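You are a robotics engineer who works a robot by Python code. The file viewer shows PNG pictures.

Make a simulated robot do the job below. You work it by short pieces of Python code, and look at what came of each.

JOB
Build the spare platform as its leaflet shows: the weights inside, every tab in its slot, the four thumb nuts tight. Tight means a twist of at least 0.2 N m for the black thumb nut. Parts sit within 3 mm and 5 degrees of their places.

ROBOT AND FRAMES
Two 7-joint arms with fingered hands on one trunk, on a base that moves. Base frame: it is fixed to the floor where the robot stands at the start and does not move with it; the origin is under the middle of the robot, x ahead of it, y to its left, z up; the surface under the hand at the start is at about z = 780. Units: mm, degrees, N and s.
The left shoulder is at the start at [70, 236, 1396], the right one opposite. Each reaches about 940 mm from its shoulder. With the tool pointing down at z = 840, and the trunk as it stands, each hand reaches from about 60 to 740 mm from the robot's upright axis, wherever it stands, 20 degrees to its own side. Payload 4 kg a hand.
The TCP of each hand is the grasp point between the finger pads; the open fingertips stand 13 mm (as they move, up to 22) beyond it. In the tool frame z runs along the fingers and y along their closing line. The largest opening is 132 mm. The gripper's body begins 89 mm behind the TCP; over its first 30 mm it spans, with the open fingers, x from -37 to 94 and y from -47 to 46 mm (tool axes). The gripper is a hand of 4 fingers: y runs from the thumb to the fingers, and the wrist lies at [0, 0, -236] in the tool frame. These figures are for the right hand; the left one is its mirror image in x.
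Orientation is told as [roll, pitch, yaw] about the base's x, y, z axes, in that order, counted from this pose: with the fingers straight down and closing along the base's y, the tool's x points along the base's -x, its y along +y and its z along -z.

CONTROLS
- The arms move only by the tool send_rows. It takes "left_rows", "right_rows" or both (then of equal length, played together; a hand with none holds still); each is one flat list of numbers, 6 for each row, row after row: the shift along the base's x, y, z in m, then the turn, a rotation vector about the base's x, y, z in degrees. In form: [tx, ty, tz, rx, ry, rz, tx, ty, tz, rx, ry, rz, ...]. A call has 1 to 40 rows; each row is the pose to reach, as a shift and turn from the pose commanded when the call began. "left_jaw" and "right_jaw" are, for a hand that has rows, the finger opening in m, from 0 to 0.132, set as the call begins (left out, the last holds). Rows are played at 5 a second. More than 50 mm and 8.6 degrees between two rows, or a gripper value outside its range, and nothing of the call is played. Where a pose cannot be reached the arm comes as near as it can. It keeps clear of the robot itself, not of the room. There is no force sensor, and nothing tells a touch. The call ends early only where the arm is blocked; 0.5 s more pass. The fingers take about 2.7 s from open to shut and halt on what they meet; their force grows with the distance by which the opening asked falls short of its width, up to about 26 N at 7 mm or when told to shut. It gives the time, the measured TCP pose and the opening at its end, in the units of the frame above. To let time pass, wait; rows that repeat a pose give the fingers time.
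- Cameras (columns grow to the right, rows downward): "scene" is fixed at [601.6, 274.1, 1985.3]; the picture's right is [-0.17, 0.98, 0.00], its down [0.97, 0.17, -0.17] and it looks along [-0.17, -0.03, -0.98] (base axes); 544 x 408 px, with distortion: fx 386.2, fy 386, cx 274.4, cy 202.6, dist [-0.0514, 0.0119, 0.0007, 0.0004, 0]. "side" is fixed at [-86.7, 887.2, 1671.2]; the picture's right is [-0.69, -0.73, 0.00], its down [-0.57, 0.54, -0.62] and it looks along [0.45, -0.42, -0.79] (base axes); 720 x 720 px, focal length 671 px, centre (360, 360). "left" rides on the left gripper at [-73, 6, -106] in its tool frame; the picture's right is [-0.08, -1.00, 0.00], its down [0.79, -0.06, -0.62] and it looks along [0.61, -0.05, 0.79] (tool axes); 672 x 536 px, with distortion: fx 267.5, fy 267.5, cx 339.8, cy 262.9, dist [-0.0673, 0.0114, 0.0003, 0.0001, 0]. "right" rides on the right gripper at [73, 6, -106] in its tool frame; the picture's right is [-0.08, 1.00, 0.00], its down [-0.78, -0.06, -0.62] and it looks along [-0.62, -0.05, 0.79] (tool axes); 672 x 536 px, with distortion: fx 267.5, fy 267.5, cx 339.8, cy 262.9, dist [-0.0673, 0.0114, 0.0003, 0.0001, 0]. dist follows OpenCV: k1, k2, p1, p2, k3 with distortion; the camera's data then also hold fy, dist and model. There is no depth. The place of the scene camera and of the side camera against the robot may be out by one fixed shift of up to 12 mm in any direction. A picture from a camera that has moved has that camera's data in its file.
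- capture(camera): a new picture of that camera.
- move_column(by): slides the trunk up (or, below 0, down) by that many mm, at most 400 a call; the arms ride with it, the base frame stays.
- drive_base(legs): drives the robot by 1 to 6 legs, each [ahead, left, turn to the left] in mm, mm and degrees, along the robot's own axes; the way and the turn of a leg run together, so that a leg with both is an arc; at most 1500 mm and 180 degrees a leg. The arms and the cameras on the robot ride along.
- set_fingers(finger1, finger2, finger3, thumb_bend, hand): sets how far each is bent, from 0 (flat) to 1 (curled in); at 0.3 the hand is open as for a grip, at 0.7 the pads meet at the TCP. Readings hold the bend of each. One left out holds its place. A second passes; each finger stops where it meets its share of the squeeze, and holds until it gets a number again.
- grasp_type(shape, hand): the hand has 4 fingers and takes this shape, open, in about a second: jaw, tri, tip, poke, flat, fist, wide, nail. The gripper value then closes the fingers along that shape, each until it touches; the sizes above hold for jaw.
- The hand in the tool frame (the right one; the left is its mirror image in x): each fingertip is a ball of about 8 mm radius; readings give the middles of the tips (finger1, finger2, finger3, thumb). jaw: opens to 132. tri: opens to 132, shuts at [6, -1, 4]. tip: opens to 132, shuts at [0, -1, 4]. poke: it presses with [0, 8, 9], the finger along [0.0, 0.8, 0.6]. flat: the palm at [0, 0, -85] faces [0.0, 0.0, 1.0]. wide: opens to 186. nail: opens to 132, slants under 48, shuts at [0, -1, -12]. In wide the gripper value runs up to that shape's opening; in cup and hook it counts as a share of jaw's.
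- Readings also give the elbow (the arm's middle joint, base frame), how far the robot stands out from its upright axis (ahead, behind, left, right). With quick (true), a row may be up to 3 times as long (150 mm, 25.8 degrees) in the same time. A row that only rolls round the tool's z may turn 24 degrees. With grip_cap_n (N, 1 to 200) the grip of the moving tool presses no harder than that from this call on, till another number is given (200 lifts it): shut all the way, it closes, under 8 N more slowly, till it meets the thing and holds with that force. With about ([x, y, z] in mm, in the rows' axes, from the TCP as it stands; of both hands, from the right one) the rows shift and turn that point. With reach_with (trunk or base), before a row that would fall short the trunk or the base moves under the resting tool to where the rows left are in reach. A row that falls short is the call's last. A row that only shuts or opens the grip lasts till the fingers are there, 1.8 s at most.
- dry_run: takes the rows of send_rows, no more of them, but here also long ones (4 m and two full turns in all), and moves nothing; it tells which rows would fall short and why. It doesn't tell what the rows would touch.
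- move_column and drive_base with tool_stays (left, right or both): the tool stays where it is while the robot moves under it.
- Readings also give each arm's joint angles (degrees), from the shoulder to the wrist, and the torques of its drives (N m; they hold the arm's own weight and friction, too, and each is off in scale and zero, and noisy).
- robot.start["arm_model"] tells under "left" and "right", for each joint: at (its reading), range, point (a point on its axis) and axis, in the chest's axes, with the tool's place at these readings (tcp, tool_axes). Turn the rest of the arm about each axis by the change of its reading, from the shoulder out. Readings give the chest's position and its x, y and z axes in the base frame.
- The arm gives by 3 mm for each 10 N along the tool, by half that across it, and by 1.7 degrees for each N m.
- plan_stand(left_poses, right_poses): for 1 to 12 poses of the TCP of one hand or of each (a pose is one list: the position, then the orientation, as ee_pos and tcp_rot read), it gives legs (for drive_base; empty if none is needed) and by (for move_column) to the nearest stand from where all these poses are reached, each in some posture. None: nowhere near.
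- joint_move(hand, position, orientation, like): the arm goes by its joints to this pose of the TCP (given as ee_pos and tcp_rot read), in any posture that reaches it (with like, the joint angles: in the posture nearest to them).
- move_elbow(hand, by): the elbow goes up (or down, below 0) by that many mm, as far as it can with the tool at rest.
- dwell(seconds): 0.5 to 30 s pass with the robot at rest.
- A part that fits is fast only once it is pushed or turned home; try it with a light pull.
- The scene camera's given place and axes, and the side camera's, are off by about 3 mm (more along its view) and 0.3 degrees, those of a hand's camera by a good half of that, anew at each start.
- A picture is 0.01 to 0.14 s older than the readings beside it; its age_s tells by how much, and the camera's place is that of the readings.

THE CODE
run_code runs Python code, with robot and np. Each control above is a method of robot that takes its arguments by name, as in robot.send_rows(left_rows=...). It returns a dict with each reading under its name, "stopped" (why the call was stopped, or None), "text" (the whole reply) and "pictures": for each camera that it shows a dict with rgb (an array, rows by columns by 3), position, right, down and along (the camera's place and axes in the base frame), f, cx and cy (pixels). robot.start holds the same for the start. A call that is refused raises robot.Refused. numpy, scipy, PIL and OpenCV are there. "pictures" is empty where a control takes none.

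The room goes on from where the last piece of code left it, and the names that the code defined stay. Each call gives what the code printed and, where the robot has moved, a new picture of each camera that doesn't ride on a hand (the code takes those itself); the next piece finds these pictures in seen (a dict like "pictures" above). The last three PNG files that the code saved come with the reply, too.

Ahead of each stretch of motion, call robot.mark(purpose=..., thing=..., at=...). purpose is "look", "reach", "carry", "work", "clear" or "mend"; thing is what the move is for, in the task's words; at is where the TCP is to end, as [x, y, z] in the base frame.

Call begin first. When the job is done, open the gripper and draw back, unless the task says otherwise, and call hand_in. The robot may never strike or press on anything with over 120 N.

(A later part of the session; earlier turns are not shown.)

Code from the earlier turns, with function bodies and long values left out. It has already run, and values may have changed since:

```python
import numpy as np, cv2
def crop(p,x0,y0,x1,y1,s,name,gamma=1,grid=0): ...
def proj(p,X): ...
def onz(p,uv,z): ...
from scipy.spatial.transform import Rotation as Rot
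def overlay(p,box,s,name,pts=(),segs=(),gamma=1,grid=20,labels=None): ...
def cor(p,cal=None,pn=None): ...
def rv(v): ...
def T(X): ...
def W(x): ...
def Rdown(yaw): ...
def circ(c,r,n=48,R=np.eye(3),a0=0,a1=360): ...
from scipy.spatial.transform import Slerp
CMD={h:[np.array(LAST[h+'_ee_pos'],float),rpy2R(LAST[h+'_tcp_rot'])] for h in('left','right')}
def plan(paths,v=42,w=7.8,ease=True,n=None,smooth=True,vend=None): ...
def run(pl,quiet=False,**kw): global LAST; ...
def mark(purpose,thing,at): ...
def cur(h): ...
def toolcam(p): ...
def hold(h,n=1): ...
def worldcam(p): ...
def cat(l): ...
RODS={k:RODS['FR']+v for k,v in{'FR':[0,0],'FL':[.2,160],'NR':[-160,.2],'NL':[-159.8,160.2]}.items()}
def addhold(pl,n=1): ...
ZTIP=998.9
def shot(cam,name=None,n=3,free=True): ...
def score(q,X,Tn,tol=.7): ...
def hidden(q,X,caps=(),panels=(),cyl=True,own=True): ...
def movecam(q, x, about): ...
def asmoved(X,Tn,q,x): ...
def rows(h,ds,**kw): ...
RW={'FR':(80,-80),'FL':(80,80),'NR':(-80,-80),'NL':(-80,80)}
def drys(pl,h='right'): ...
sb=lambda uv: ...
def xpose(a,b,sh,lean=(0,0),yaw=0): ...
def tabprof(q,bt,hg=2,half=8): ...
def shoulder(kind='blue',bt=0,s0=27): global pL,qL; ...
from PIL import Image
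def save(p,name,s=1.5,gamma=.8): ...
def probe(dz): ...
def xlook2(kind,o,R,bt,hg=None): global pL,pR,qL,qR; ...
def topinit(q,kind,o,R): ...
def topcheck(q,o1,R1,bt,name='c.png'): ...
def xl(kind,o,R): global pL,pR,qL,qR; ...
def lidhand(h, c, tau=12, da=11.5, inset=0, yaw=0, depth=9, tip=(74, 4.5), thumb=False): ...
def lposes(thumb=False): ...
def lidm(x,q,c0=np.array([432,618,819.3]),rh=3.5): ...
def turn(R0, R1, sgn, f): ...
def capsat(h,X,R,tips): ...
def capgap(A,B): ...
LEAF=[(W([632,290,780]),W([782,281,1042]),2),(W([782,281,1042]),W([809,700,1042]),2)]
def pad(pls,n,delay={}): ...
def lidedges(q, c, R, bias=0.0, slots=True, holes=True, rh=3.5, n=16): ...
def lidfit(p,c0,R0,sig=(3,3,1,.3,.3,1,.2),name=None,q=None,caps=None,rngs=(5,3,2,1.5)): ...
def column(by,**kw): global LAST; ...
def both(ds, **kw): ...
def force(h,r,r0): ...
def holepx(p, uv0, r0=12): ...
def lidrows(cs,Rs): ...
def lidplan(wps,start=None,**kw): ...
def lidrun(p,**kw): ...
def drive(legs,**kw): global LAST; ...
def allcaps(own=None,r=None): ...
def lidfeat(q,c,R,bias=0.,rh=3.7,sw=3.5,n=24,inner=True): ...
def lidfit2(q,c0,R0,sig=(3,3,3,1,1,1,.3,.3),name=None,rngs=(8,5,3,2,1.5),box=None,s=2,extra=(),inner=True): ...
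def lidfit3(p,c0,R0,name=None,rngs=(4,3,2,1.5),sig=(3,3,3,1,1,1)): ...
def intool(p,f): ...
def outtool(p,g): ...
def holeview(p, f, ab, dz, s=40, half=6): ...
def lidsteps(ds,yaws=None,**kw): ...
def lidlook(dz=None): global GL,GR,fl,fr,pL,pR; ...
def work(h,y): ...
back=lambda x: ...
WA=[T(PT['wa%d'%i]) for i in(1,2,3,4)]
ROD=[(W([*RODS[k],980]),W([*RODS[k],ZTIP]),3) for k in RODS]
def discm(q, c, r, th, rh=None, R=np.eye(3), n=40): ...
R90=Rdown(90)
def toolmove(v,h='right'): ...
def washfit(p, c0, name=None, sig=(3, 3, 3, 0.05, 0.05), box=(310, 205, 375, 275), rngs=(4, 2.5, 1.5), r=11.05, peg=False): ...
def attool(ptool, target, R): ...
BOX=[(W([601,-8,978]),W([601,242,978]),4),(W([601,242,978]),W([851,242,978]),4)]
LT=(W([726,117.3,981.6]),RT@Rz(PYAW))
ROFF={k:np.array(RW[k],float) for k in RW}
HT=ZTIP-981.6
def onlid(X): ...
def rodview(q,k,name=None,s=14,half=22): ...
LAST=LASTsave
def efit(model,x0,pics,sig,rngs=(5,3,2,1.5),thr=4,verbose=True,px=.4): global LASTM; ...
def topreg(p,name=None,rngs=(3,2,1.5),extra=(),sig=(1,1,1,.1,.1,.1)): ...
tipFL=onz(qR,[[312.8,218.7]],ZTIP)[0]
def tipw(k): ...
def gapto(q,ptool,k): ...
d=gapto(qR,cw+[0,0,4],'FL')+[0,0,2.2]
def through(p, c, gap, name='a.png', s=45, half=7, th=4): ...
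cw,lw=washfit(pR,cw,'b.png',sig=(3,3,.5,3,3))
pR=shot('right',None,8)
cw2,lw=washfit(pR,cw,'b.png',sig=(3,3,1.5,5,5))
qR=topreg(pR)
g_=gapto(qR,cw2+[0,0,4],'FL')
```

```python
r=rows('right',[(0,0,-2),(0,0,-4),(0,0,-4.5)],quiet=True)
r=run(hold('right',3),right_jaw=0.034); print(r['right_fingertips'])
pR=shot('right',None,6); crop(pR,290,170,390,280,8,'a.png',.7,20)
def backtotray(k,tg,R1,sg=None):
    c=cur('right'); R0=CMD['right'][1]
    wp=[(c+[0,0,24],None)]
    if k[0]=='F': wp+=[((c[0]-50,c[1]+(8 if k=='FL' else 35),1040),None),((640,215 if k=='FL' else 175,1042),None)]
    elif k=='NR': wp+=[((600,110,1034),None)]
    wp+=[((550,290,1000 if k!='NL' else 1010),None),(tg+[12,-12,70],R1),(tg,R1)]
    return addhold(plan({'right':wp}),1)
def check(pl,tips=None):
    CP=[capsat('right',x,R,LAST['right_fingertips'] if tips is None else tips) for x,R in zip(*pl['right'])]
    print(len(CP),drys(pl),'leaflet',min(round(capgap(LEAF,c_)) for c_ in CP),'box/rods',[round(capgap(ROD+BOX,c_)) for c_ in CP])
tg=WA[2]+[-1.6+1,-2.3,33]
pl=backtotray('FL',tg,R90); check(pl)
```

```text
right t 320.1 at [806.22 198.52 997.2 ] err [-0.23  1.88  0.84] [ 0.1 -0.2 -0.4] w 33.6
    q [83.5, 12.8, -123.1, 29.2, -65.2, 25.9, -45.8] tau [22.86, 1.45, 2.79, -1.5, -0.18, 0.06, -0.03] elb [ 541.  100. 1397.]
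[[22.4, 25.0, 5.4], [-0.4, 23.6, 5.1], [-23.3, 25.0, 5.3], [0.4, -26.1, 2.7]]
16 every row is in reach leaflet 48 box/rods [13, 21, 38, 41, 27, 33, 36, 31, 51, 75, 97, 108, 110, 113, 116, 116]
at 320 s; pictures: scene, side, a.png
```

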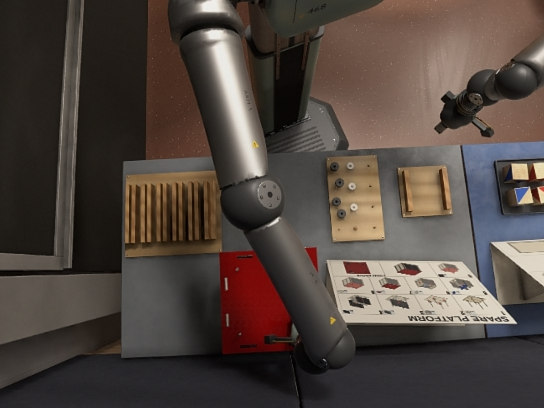

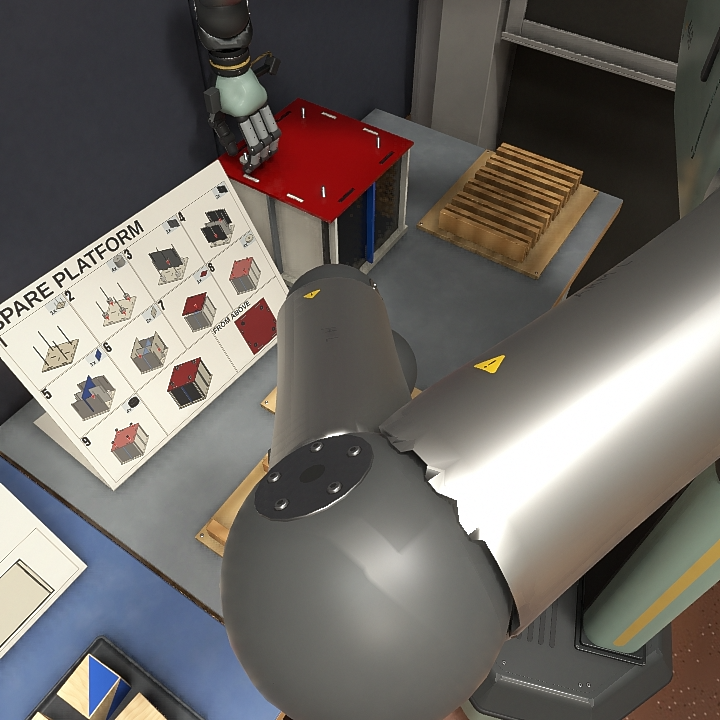

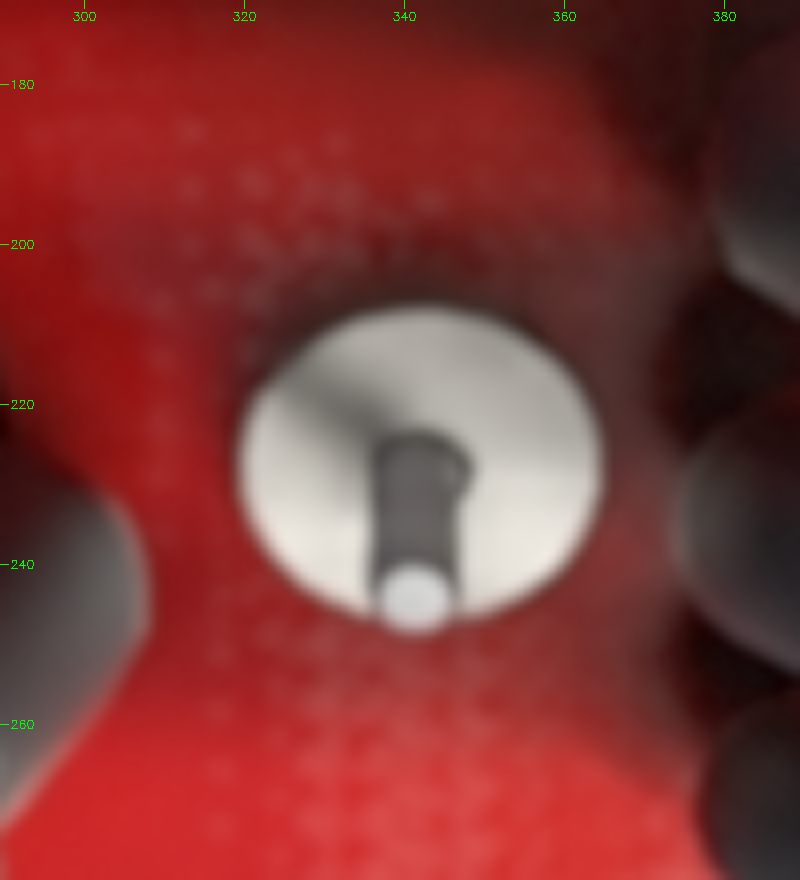

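```python
qR=topreg(pR); cw_,_=washfit(pR,(2,0,11.5)); print('washer on lid',onlid(qR['tcp']+qR['Rt']@cw_),'tip',onlid(onz(qR,[[341.3,244.4]],ZTIP))[0])
mark('reach','white washer',WA[2]+[0,0,3])
r=run(pl)
pR=shot('right',None,8); c_=(W(WA[2]+[-.7,.5,.7])-pR['tcp'])@pR['Rt']; cw,_=washfit(pR,c_,'a.png',sig=(3,3,.6,.05,.05),box=(305,175,375,245)); save(pR,'R.png')
```

```text
reg [ 0.64 -1.5  -0.01  0.08  0.12 -0.34] n 41 med 0.25 tcp [807.19 198.15 996.91]
washer in tool [2.64 0.74 9.77] lean [-0. -0.]
washer on lid [80.35 78.32  5.53] tip [80.94 79.56 17.3 ]
right t 324.4 at [472.12 386.3  833.3 ] err [-1.89  2.61  0.42] [-0.  -0.1 -0.3] w 34.5
    q [65.6, 4.0, -114.0, 71.7, -58.1, -15.6, -1.6] tau [17.82, -1.72, 6.24, 3.59, 0.08, 0.12, -0.09] elb [ 494.  142. 1295.]
washer in tool [ 0.05 -0.57 32.52] lean [ 0. -0.]
at 324 s; pictures: scene, side, a.png, R.png
```

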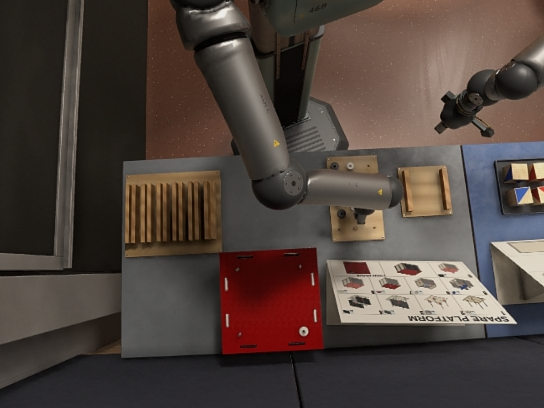

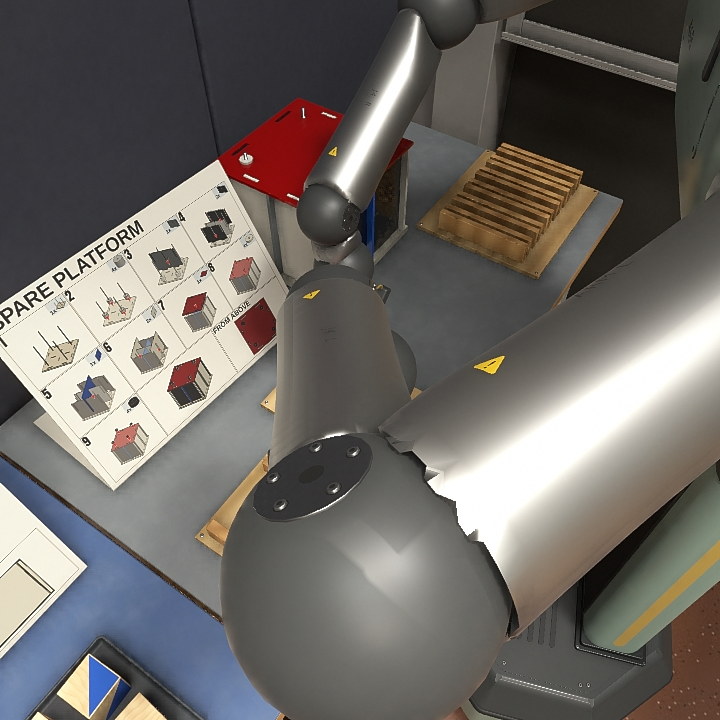

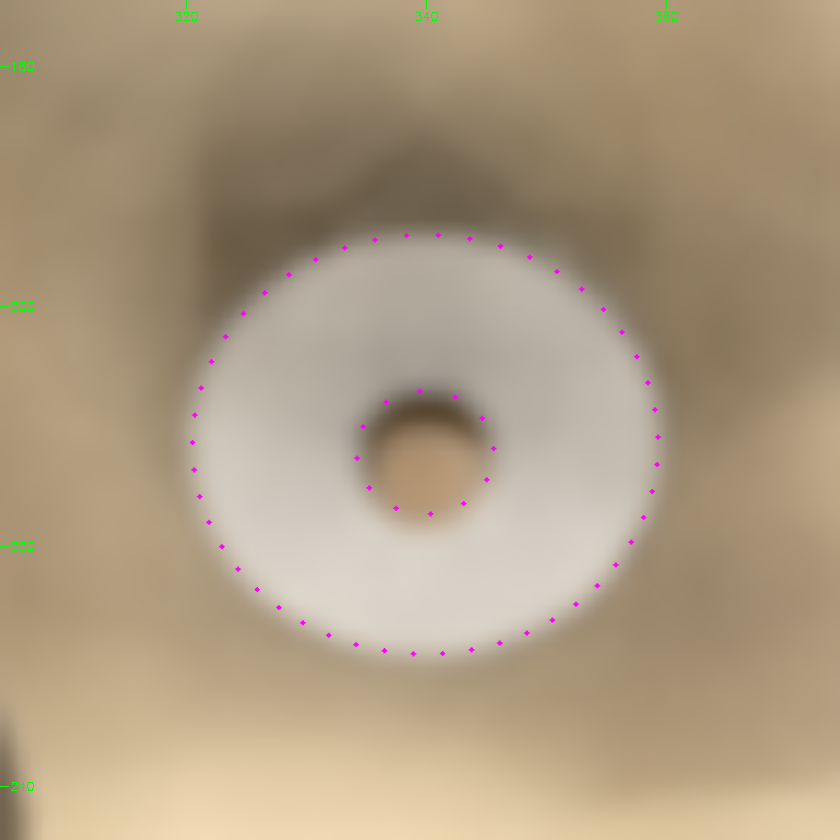

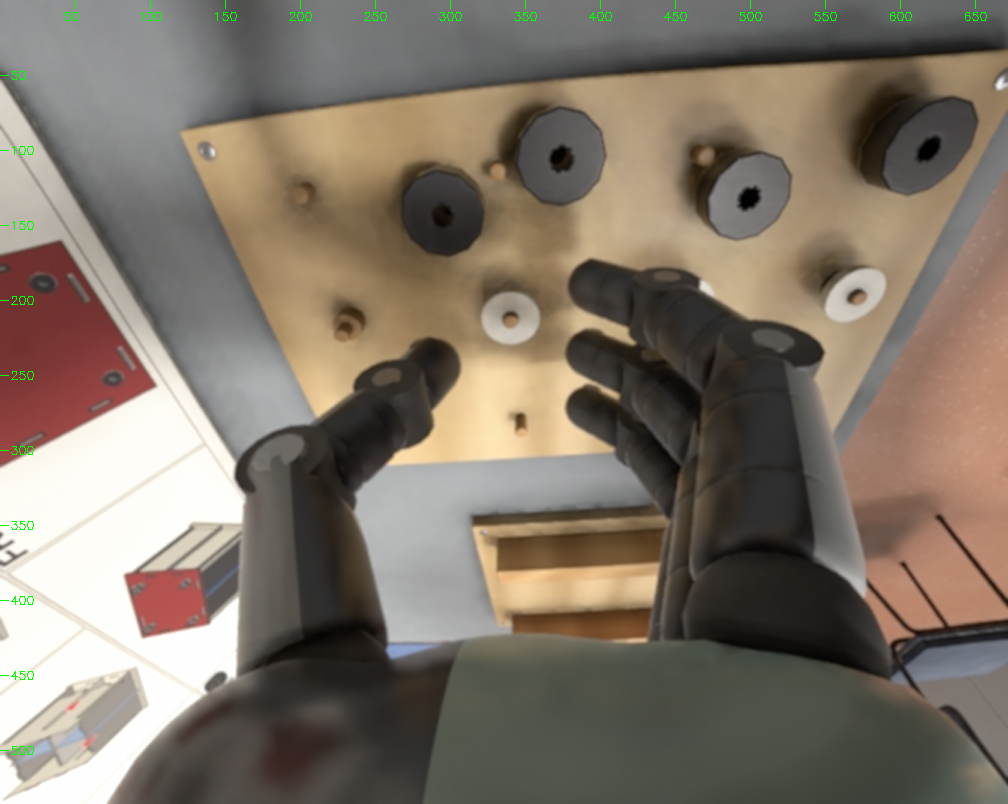

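```python
def pickwasher(cw,k):
    global pR
    cw,_=washfit(pR,cw,sig=(3,3,.6,.05,.05),r=11.15)
    d=toolmove(cw-[-.3,-.8,2.4])
    r=rows('right',[d*[.6,.6,.2],d*[1,1,.5],d*[1,1,.78],d*[1,1,.94],d,d])
    pR=shot('right',None,6); c,_=washfit(pR,(0,-1,3),sig=(3,3,.8,.05,.05),r=11.15); e=c-[-.3,-.8,2.6]
    if np.abs(e).max()>3: print('off',e); return None
    d=toolmove(np.where(np.abs(e)>.9,e*.8,0))
    r=rows('right',[d,d,d,d],right_jaw=0.0,grip_cap_n=10)
    mark('carry','white washer',np.r_[RODS[k],996])
    r=rows('right',[(0,0,2),(0,0,6),(0,0,12),(0,0,20)]); print(r['right_fingertips'])
    pR=shot('right',None,8); c,l=washfit(pR,c,'b.png',sig=(3,3,.8,5,5),r=11.15); return c
cw=pickwasher(cw,'FR')
```

```text
washer in tool [-0.31 -0.6  33.2 ] lean [-0.  0.]
right t 325.7 at [471.11 388.17 804.7 ] err [-2.7   4.47  2.62] [ 0.   0.2 -0.4] w 34.4
    q [62.4, 1.9, -115.5, 65.3, -55.1, -14.7, -5.0] tau [16.79, -0.31, 4.66, 2.18, -0.1, -0.24, -0.03] elb [ 478.  154. 1281.]
washer in tool [ 0.89 -2.45  4.04] lean [-0.  0.]
right t 327.0 at [474.68 387.67 804.8 ] err [-0.44  4.92  3.87] [ 0.2 -0.3 -0.4] w 15.6
    q [62.6, 2.0, -115.5, 65.3, -54.8, -15.0, -5.1] tau [13.54, 0.03, 3.42, 3.49, -0.03, 0.34, 0.01] elb [ 480.  152. 1282.]
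right t 328.4 at [474.52 385.14 821.2 ] err [-0.61  2.39  0.27] [ 0.   0.1 -0.4] w 11.3
    q [64.1, 3.5, -114.4, 69.1, -56.8, -15.6, -3.4] tau [18.19, -0.8, 5.76, 3.06, 0.06, 0.14, -0.06] elb [ 488.  148. 1290.]
[[23.6, 4.2, 4.2], [0.2, 17.3, 5.5], [-22.8, 5.6, 4.2], [-0.5, -16.5, 2.5]]
washer in tool [0.82 1.74 4.03] lean [3.2 0.3]
at 328 s; pictures: scene, side, b.png
```

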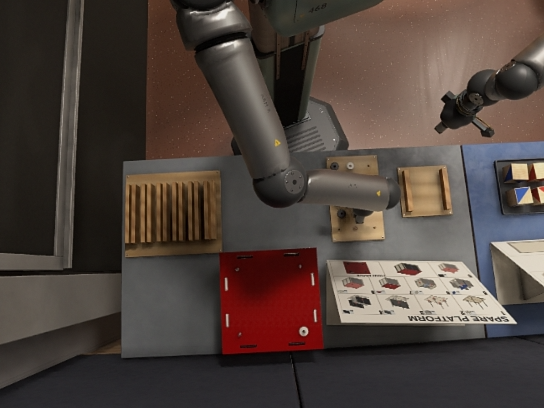

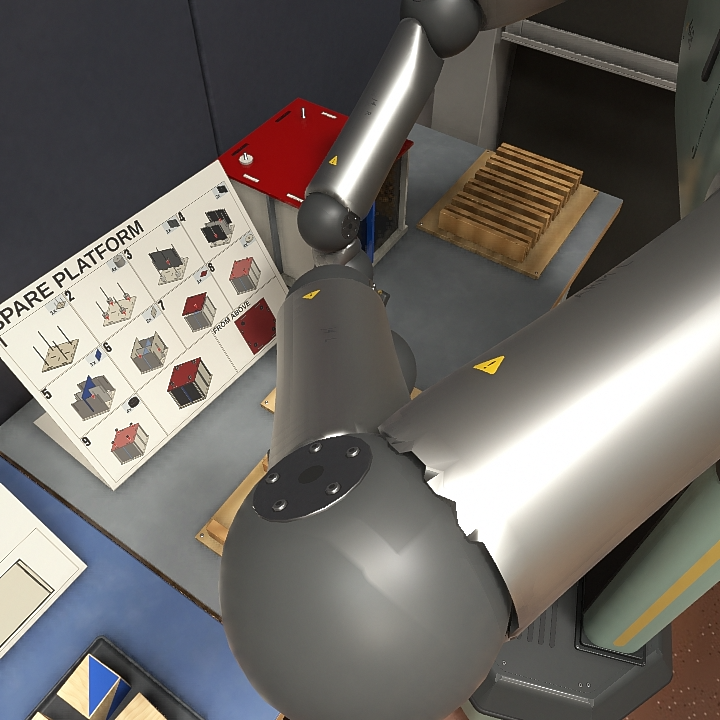

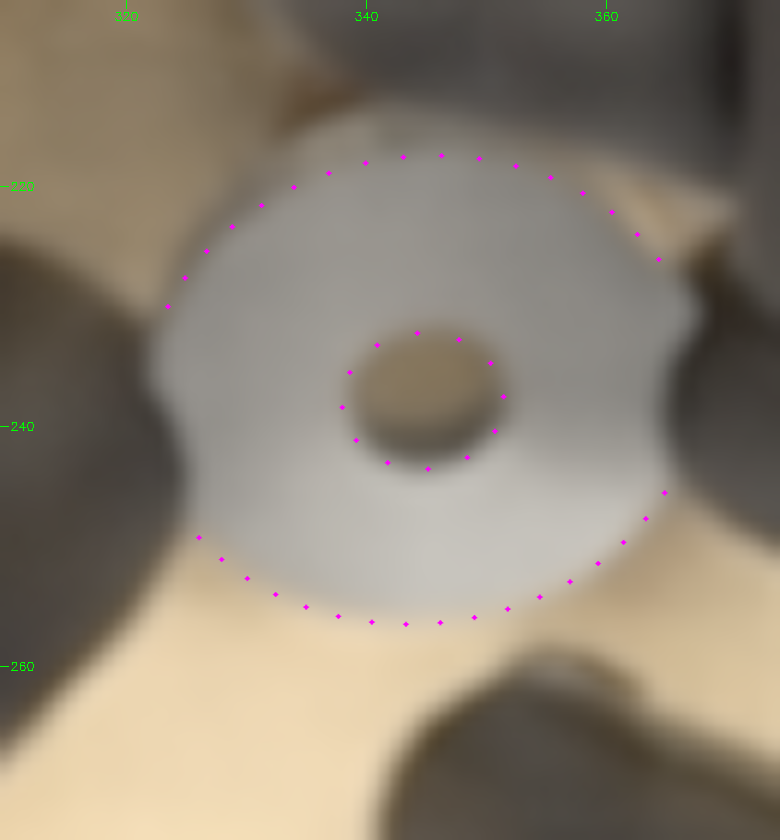

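```python
def torod(k,ptool,R1,off=(-17,0,20)):
    c=cur('right'); xa=attool(ptool,T(tipw(k))+off,R1)-[-.5,2.6,0]
    wp=[(c+[5,-12,70],None)]
    if k=='FL': wp+=[((555,290,1010),R1),((640,215,1044),None),((740,198,1042),None)]
    if k=='FR': wp+=[((540,270,1005),R1),((630,160,1044),None),((740,62,1042),None)]
    if k=='NR': wp+=[((510,250,1000),R1),((585,90,1036),None)]
    if k=='NL': wp+=[((520,280,1005),R1),((590,210,1036),None)]
    return addhold(plan({'right':wp+[(xa,R1)]}),1)
def tipfit(q,k,name='a.png'):
    # the rod's side edges and its end, on the lid
    c=q['position']; tip=tipw(k); u=(tip-c)*[1,1,0]; u/=np.linalg.norm(u); v=np.cross([0,0,1],u)
    def m(x,q_):
        t=tip+LT[1]@[x[0],x[1],0]; zs=np.linspace(-12,-2,6); parts=[(t+s*(2.9+x[2])*v+np.outer(zs,[0,0,1]),np.tile([0,0,1.],(6,1))) for s in(-1,1)]
        X,Tn=circ(t,2.05,16); parts.append((X,Tn)); return cat(parts)
    best=max(((score(q,*m([a,b,0],q)),a,b) for a in np.arange(-1.5,1.6,.5) for b in np.arange(-1.5,1.6,.5)))
    x=efit(m,[best[1],best[2],0],[q],[1,1,.15],rngs=(1.5,1.2),thr=2,verbose=False); ROFF[k]=ROFF[k]+x[:2]; print('rod',k,np.round(ROFF[k],2))
    rodview(q,k,name,s=16)
pl=torod('FR',cw+[0,0,4],R90); check(pl)
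r=run(pl)
pR=shot('right',None,8); cw,lw=washfit(pR,cw,'b.png',sig=(3,3,.7,3,3),r=11.15); qR=topreg(pR,'R.png'); tipfit(qR,'FR')
```

```text
18 every row is in reach leaflet 146 box/rods [113, 110, 110, 103, 79, 62, 44, 33, 40, 36, 37, 55, 56, 64, 39, 19, 14, 14]
right t 332.5 at [ 790.15   37.07 1027.5 ] err [-1.02  1.61  0.57] [ 0.1  0.1 -0.4] w 8.3
    q [87.8, 40.8, -112.5, 54.6, -68.9, 12.2, -53.6] tau [21.39, 1.67, 5.84, -0.78, 0.06, 0.18, -0.07] elb [ 535.  -62. 1438.]
washer in tool [1.74 1.58 4.1 ] lean [ 2.  -1.1]
reg [-1.33 -1.22  0.38  0.15  0.07 -0.17] n 127 med 0.25 tcp [ 789.26   36.44 1028.03]
rod FR [ 79.27 -80.46]
at 332 s; pictures: scene, side, b.png, R.png, a.png
```

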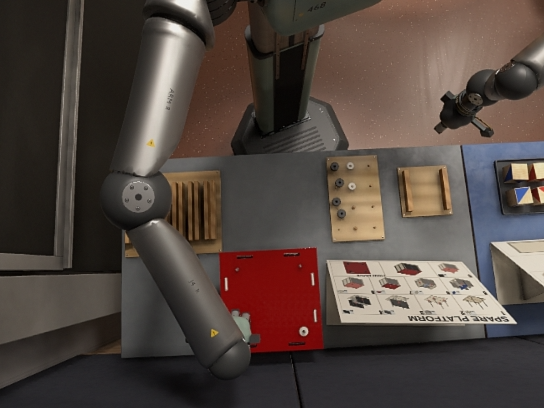

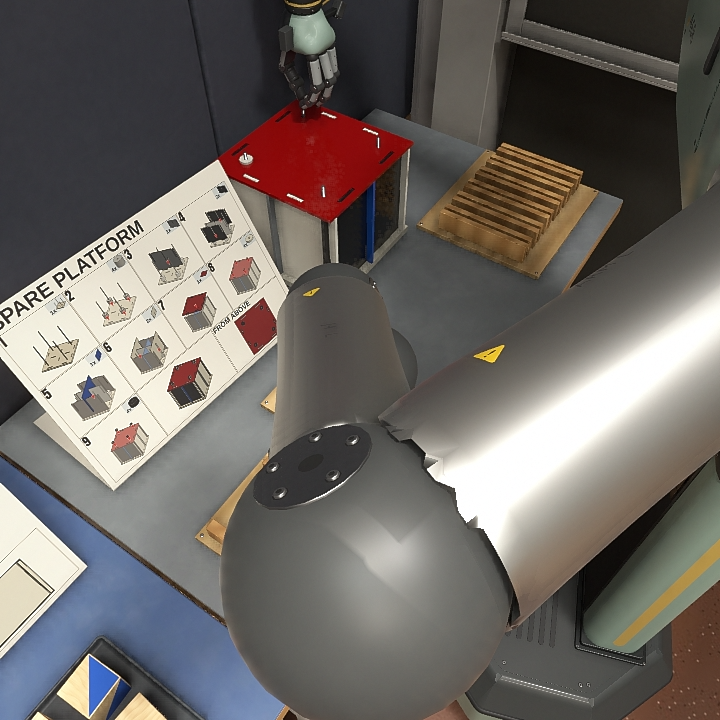

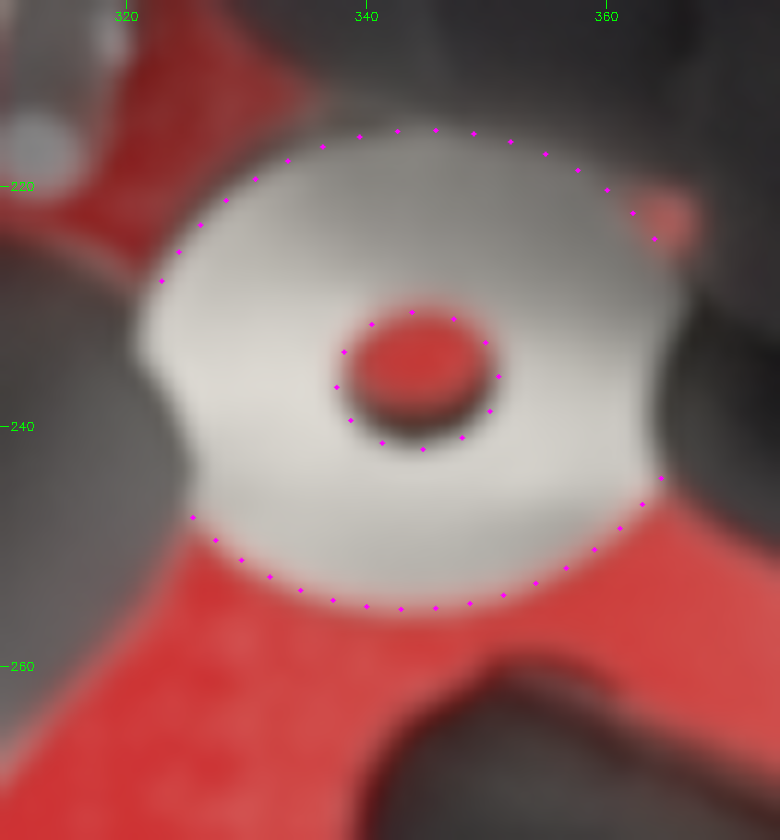

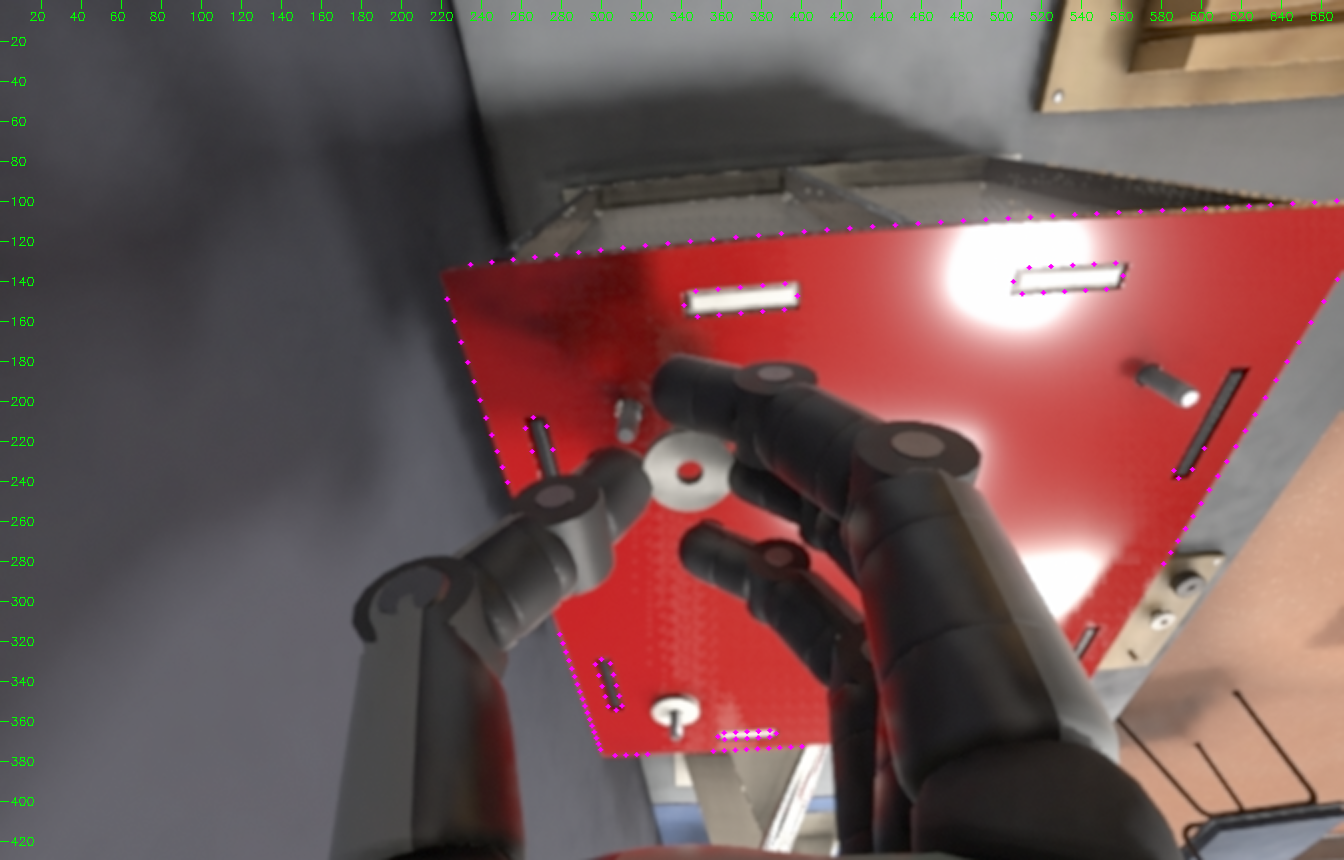

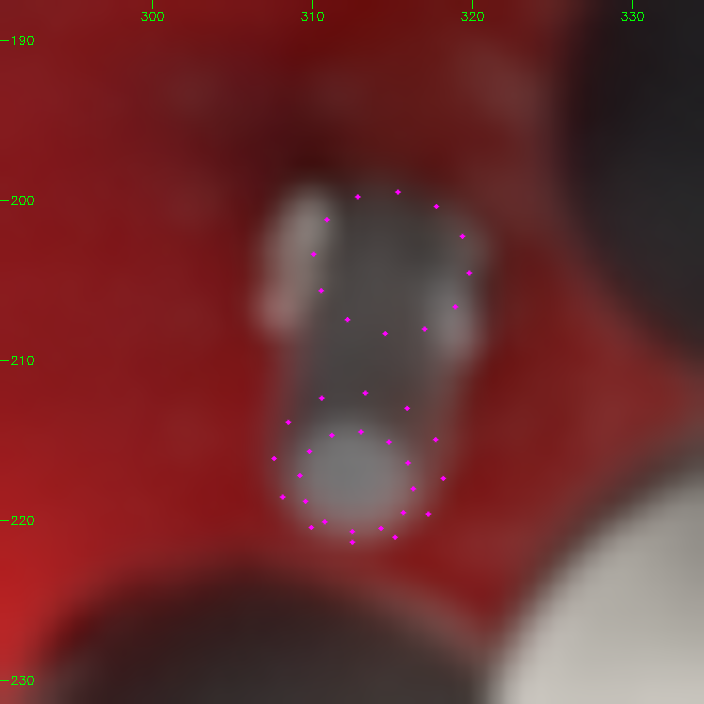

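```python
ROFF['FR']+=[0,-.3]
def hoverrod(k,comp=(0,-1.1,0),gap=2.0):
    d=gapto(qR,cw+[0,0,4],k)+[0,0,gap]+comp; print(d)
    rows('right',[d*[.3,.3,.15],d*[.7,.7,.4],d*[.95,.95,.7],d*[1,1,.92],d,d]); return wlook(k)
def wlook(k):
    global pR,qR,cw
    pR=shot('right',None,8); cw,lw=washfit(pR,cw,'b.png',sig=(3,3,.4,3,3),r=11.15); qR=topreg(pR); g_=gapto(qR,cw+[0,0,4],k); print('to go',g_); through(pR,cw,max(-g_[2],0)); return g_
g_=hoverrod('FR')
```

```text
[ 17.55   0.61 -19.02]
right t 334.6 at [ 808.7    40.64 1008.8 ] err [-0.02  4.58  0.89] [ 0.1  0.1 -0.4] w 8.3
    q [84.8, 34.9, -114.6, 43.0, -67.0, 16.7, -57.6] tau [22.58, 2.79, 4.56, -0.89, -0.15, 0.0, 0.03] elb [ 540.  -31. 1417.]
washer in tool [1.81 1.53 4.11] lean [ 1.7 -1.3]
reg [-1.01 -1.1  -1.06  0.05  0.12  0.01] n 103 med 0.19 tcp [ 808.25   39.26 1007.89]
to go [-1.48 -1.01 -0.89]
at 335 s; pictures: scene, side, b.png, a.png
```

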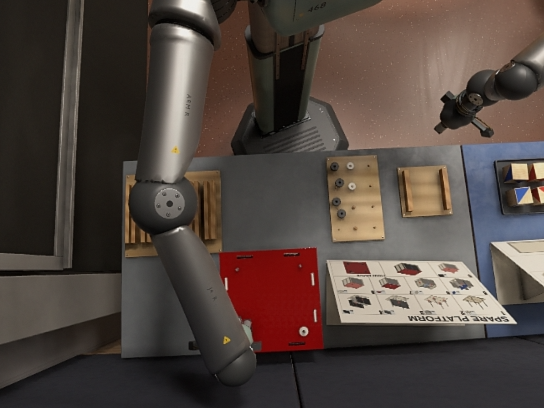

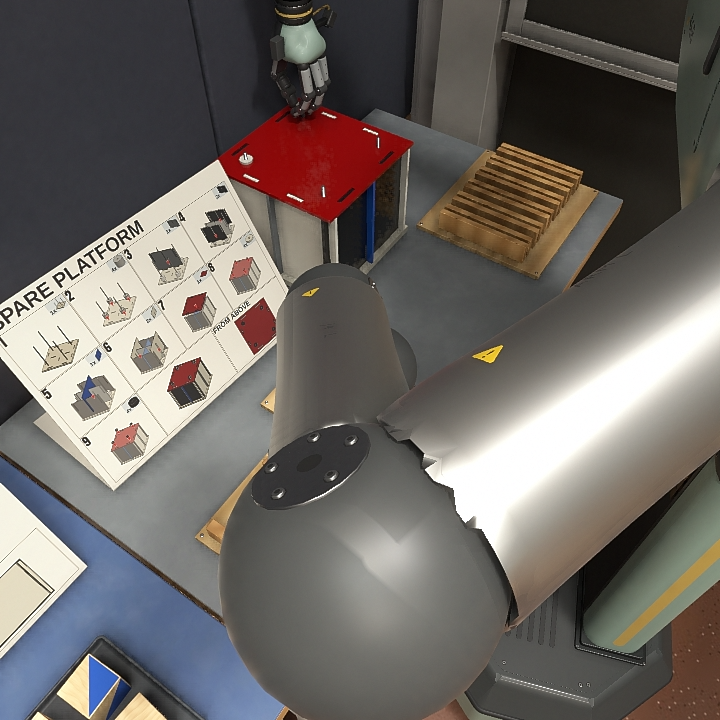

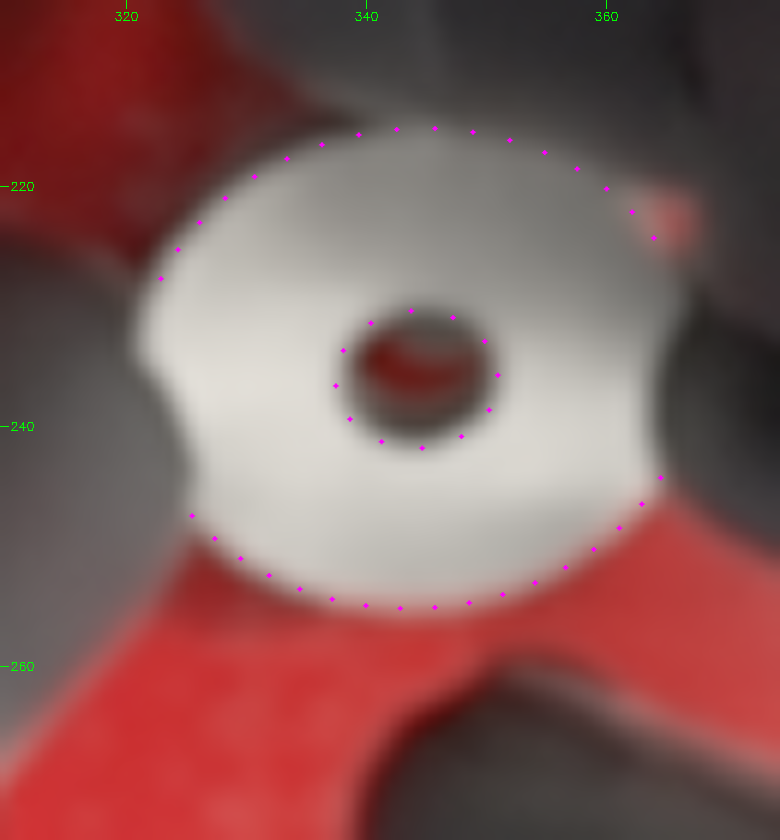

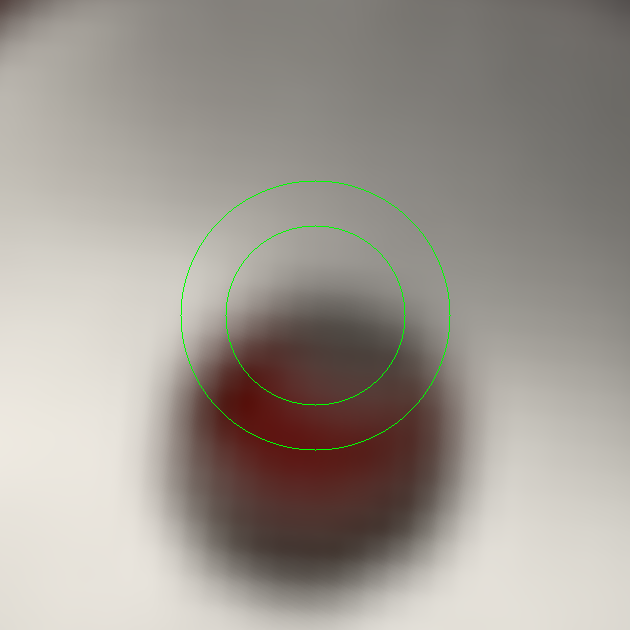

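```python
r=rows('right',[(-.9,-.5,0),(-1.3,-.7,0),(-1.3,-.7,0)]); g_=wlook('FR')
def thread(k,g_):
    global pR,qR
    d=np.r_[np.clip(g_[:2]*.5,-.4,.4),0]; z=g_[2]
    rows('right',[d*.5+[0,0,-1],d+[0,0,-2.5],d+[0,0,z-2],d+[0,0,z-3.5],d+[0,0,z-5],d+[0,0,z-5]])
    pR=shot('right',None,8); c,lw=washfit(pR,cw,'b.png',sig=(3,3,1.5,5,5),r=11.15); qR=topreg(pR); g2=gapto(qR,c+[0,0,4],k); print('to go',g2); return g2
if np.linalg.norm(g_[:2])<.9: g2=thread('FR',g_)
```

```text
right t 335.3 at [ 807.19   38.52 1007.6 ] err [-0.23  3.16 -0.31] [ 0.1  0.1 -0.4] w 8.3
    q [84.8, 35.4, -114.4, 43.9, -67.0, 16.2, -57.3] tau [22.58, 2.22, 4.72, -1.52, 0.01, 0.15, -0.03] elb [ 539.  -30. 1421.]
washer in tool [1.81 1.52 4.11] lean [ 1.8 -1.3]
reg [-0.74 -1.76  0.14  0.13  0.21 -0.11] n 116 med 0.3 tcp [ 806.47   37.47 1007.58]
to go [ 0.3   0.76 -0.57]
right t 336.7 at [ 806.18   39.47 1002.4 ] err [-1.39  3.73  0.06] [ 0.1  0.1 -0.4] w 8.3
    q [84.1, 34.9, -114.5, 42.9, -66.4, 16.6, -57.5] tau [21.69, 3.59, 4.46, -1.1, -0.19, -0.11, -0.01] elb [ 539.  -30. 1414.]
washer in tool [1.77 1.53 3.76] lean [ 2.7 -0.4]
reg [-0.71 -1.68 -0.86  0.2   0.12 -0.1 ] n 123 med 0.29 tcp [ 806.44   37.7  1001.87]
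to go [0.32 0.49 4.79]
at 337 s; pictures: scene, side, a.png, b.png
```

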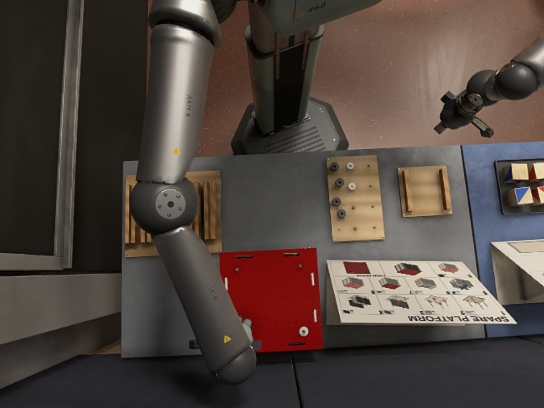

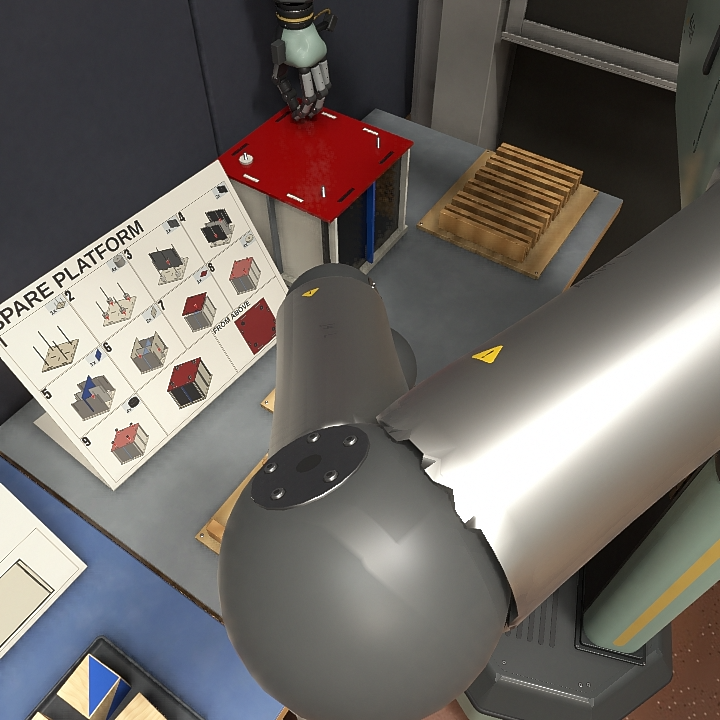

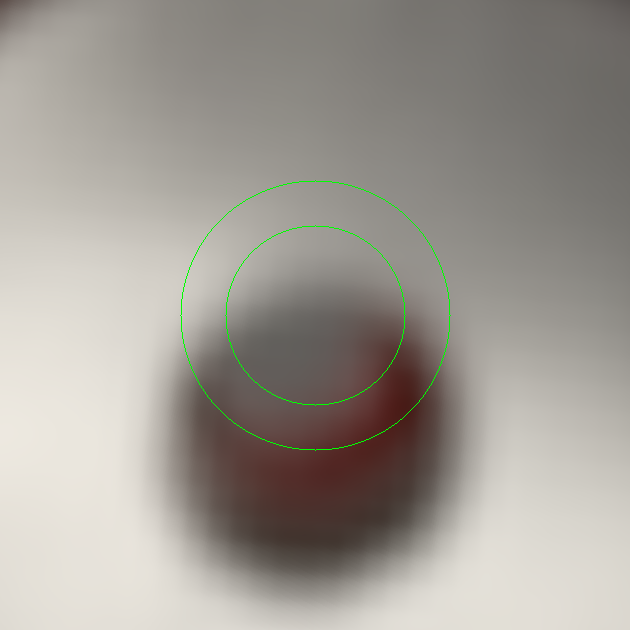

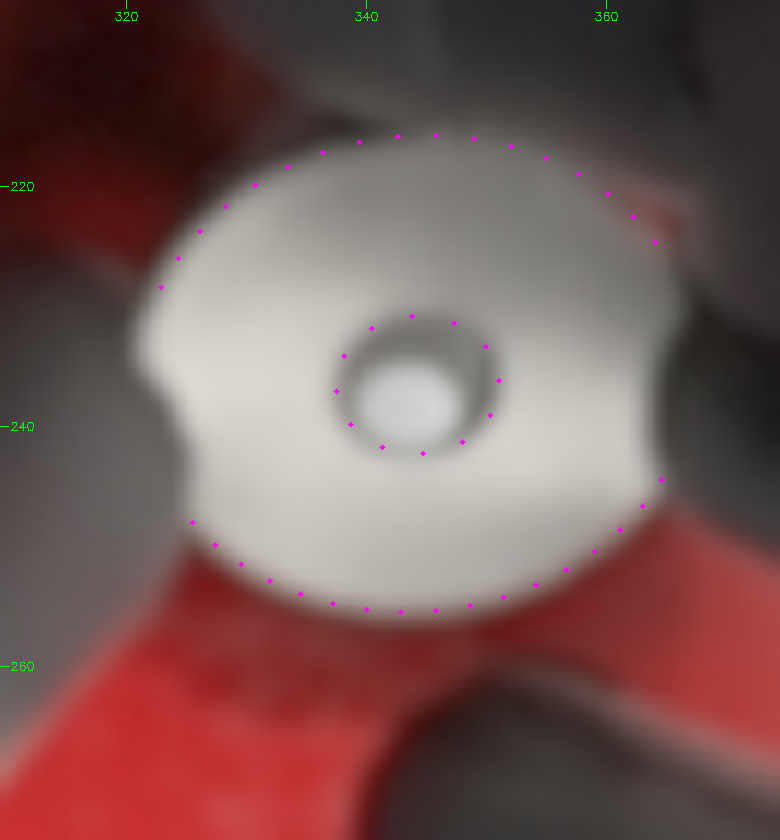

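```python
def letgo(z_end=998.7):
    global pR
    dz=z_end-T(qR['tcp'])[2]
    rows('right',[(0,0,dz*.6),(0,0,dz)],quiet=True); r=run(hold('right',2),right_jaw=0.034); print(r['right_fingertips'])
    pR=shot('right',None,4); crop(pR,290,170,390,280,6,'c.png',.7,20)
letgo()
R32=Rdown(32); tg=attool([-.3,-.8,0],WA[1]+[-.7,.4,33],R32)-[-1.8,3,0]
pl=backtotray('FR',tg,R32); check(pl)
```

```text
right t 339.0 at [807.42  39.5  998.  ] err [-0.15  3.76 -1.17] [ 0.1  0.1 -0.4] w 35.5
    q [83.7, 34.5, -114.7, 42.1, -66.1, 16.8, -57.7] tau [22.46, 2.72, 4.53, -1.07, -0.07, 0.05, 0.01] elb [ 540.  -28. 1412.]
[[23.0, 25.2, 4.6], [-0.1, 26.8, 4.7], [-23.6, 24.1, 5.4], [0.4, -27.2, 3.1]]
22 every row is in reach leaflet 123 box/rods [16, 24, 42, 62, 57, 33, 36, 25, 31, 30, 50, 63, 72, 85, 100, 117, 134, 153, 174, 180, 183, 183]
at 339 s; pictures: scene, side, c.png
```

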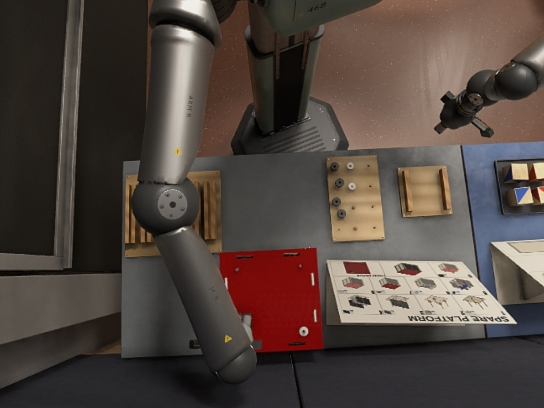

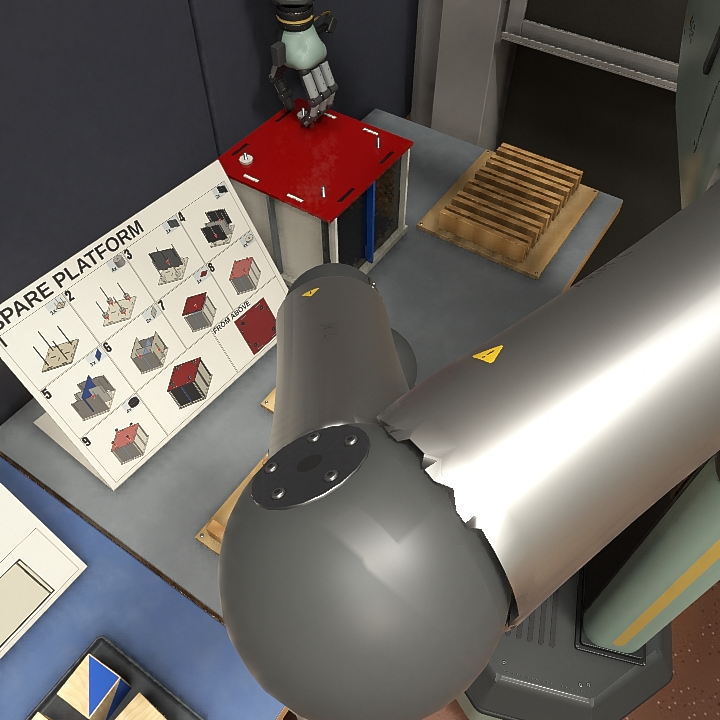

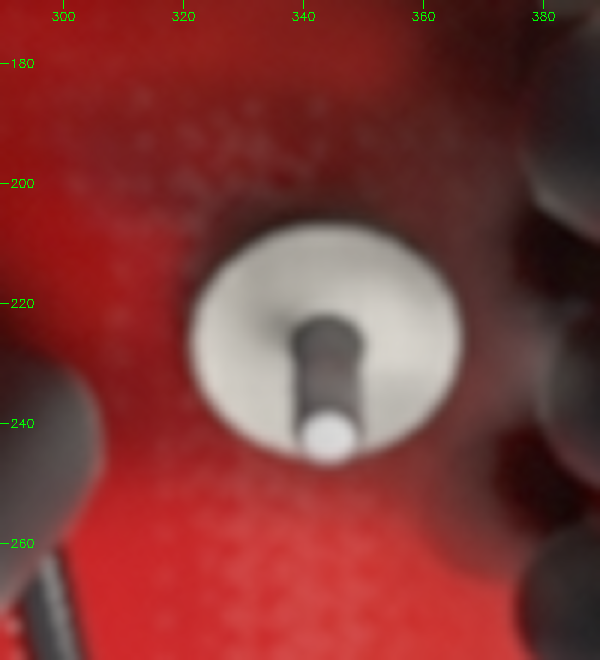

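```python
def spread(wp,R1,i0=1,i1=-1,sg=None):
    # turn evenly between waypoints i0 and i1
    R0=CMD['right'][1]; P=np.array([np.array(x,float) for x,_ in wp]); s=np.r_[0,np.cumsum(np.linalg.norm(np.diff(P,axis=0),axis=1))]
    f=np.clip((s-s[i0])/(s[i1]-s[i0]),0,1)
    return [(x,Slerp([0,1],Rot.from_matrix([R0,R1]))(g).as_matrix() if sg is None else turn(R0,R1,sg,g)) for x,g in zip(P,f)]
def backtotray(k,tg,R1,sg=None,up=24):
    c=cur('right')
    wp=[(c+[0,0,up],None)]
    if k[0]=='F': wp+=[((c[0]-50,c[1]+(8 if k=='FL' else 35),1044),None),((640,215 if k=='FL' else 175,1046),None)]
    elif k=='NR': wp+=[((600,110,1042),None)]
    elif k=='NL': wp+=[((605,228,1036),None)]
    wp+=[((540,295,1000),None),(tg+[12,-12,70],R1),(tg,R1)]
    return addhold(plan({'right':spread(wp,R1,0 if k[0]=='N' else 1,-2,sg)}),1)
pl=backtotray('FR',tg,R32); check(pl)
mark('reach','white washer',WA[1]+[0,0,5])
r=run(pl)
pR=shot('right',None,8); c_=(W(WA[1]+[-.7,.5,0])-pR['tcp'])@pR['Rt']; cw,_=washfit(pR,c_,'a.png',sig=(3,3,.6,.05,.05),box=(305,175,375,245),r=11.15); save(pR,'R.png')
```

```text
19 every row is in reach leaflet 140 box/rods [15, 26, 43, 66, 60, 34, 37, 28, 37, 26, 43, 63, 88, 120, 151, 175, 181, 183, 183]
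right t 343.6 at [408.74 388.09 830.9 ] err [-0.46  4.32 -1.98] [ 0.07 -0.31 -0.  ] w 35.4
    q [61.1, 3.4, -112.0, 78.3, -60.9, -24.1, 62.1] tau [16.09, -1.55, 6.26, 4.62, 0.07, 0.1, -0.01] elb [ 477.  145. 1281.]
washer in tool [ 0.19 -0.72 31.29] lean [0. 0.]
at 344 s; pictures: scene, side, a.png, R.png
```

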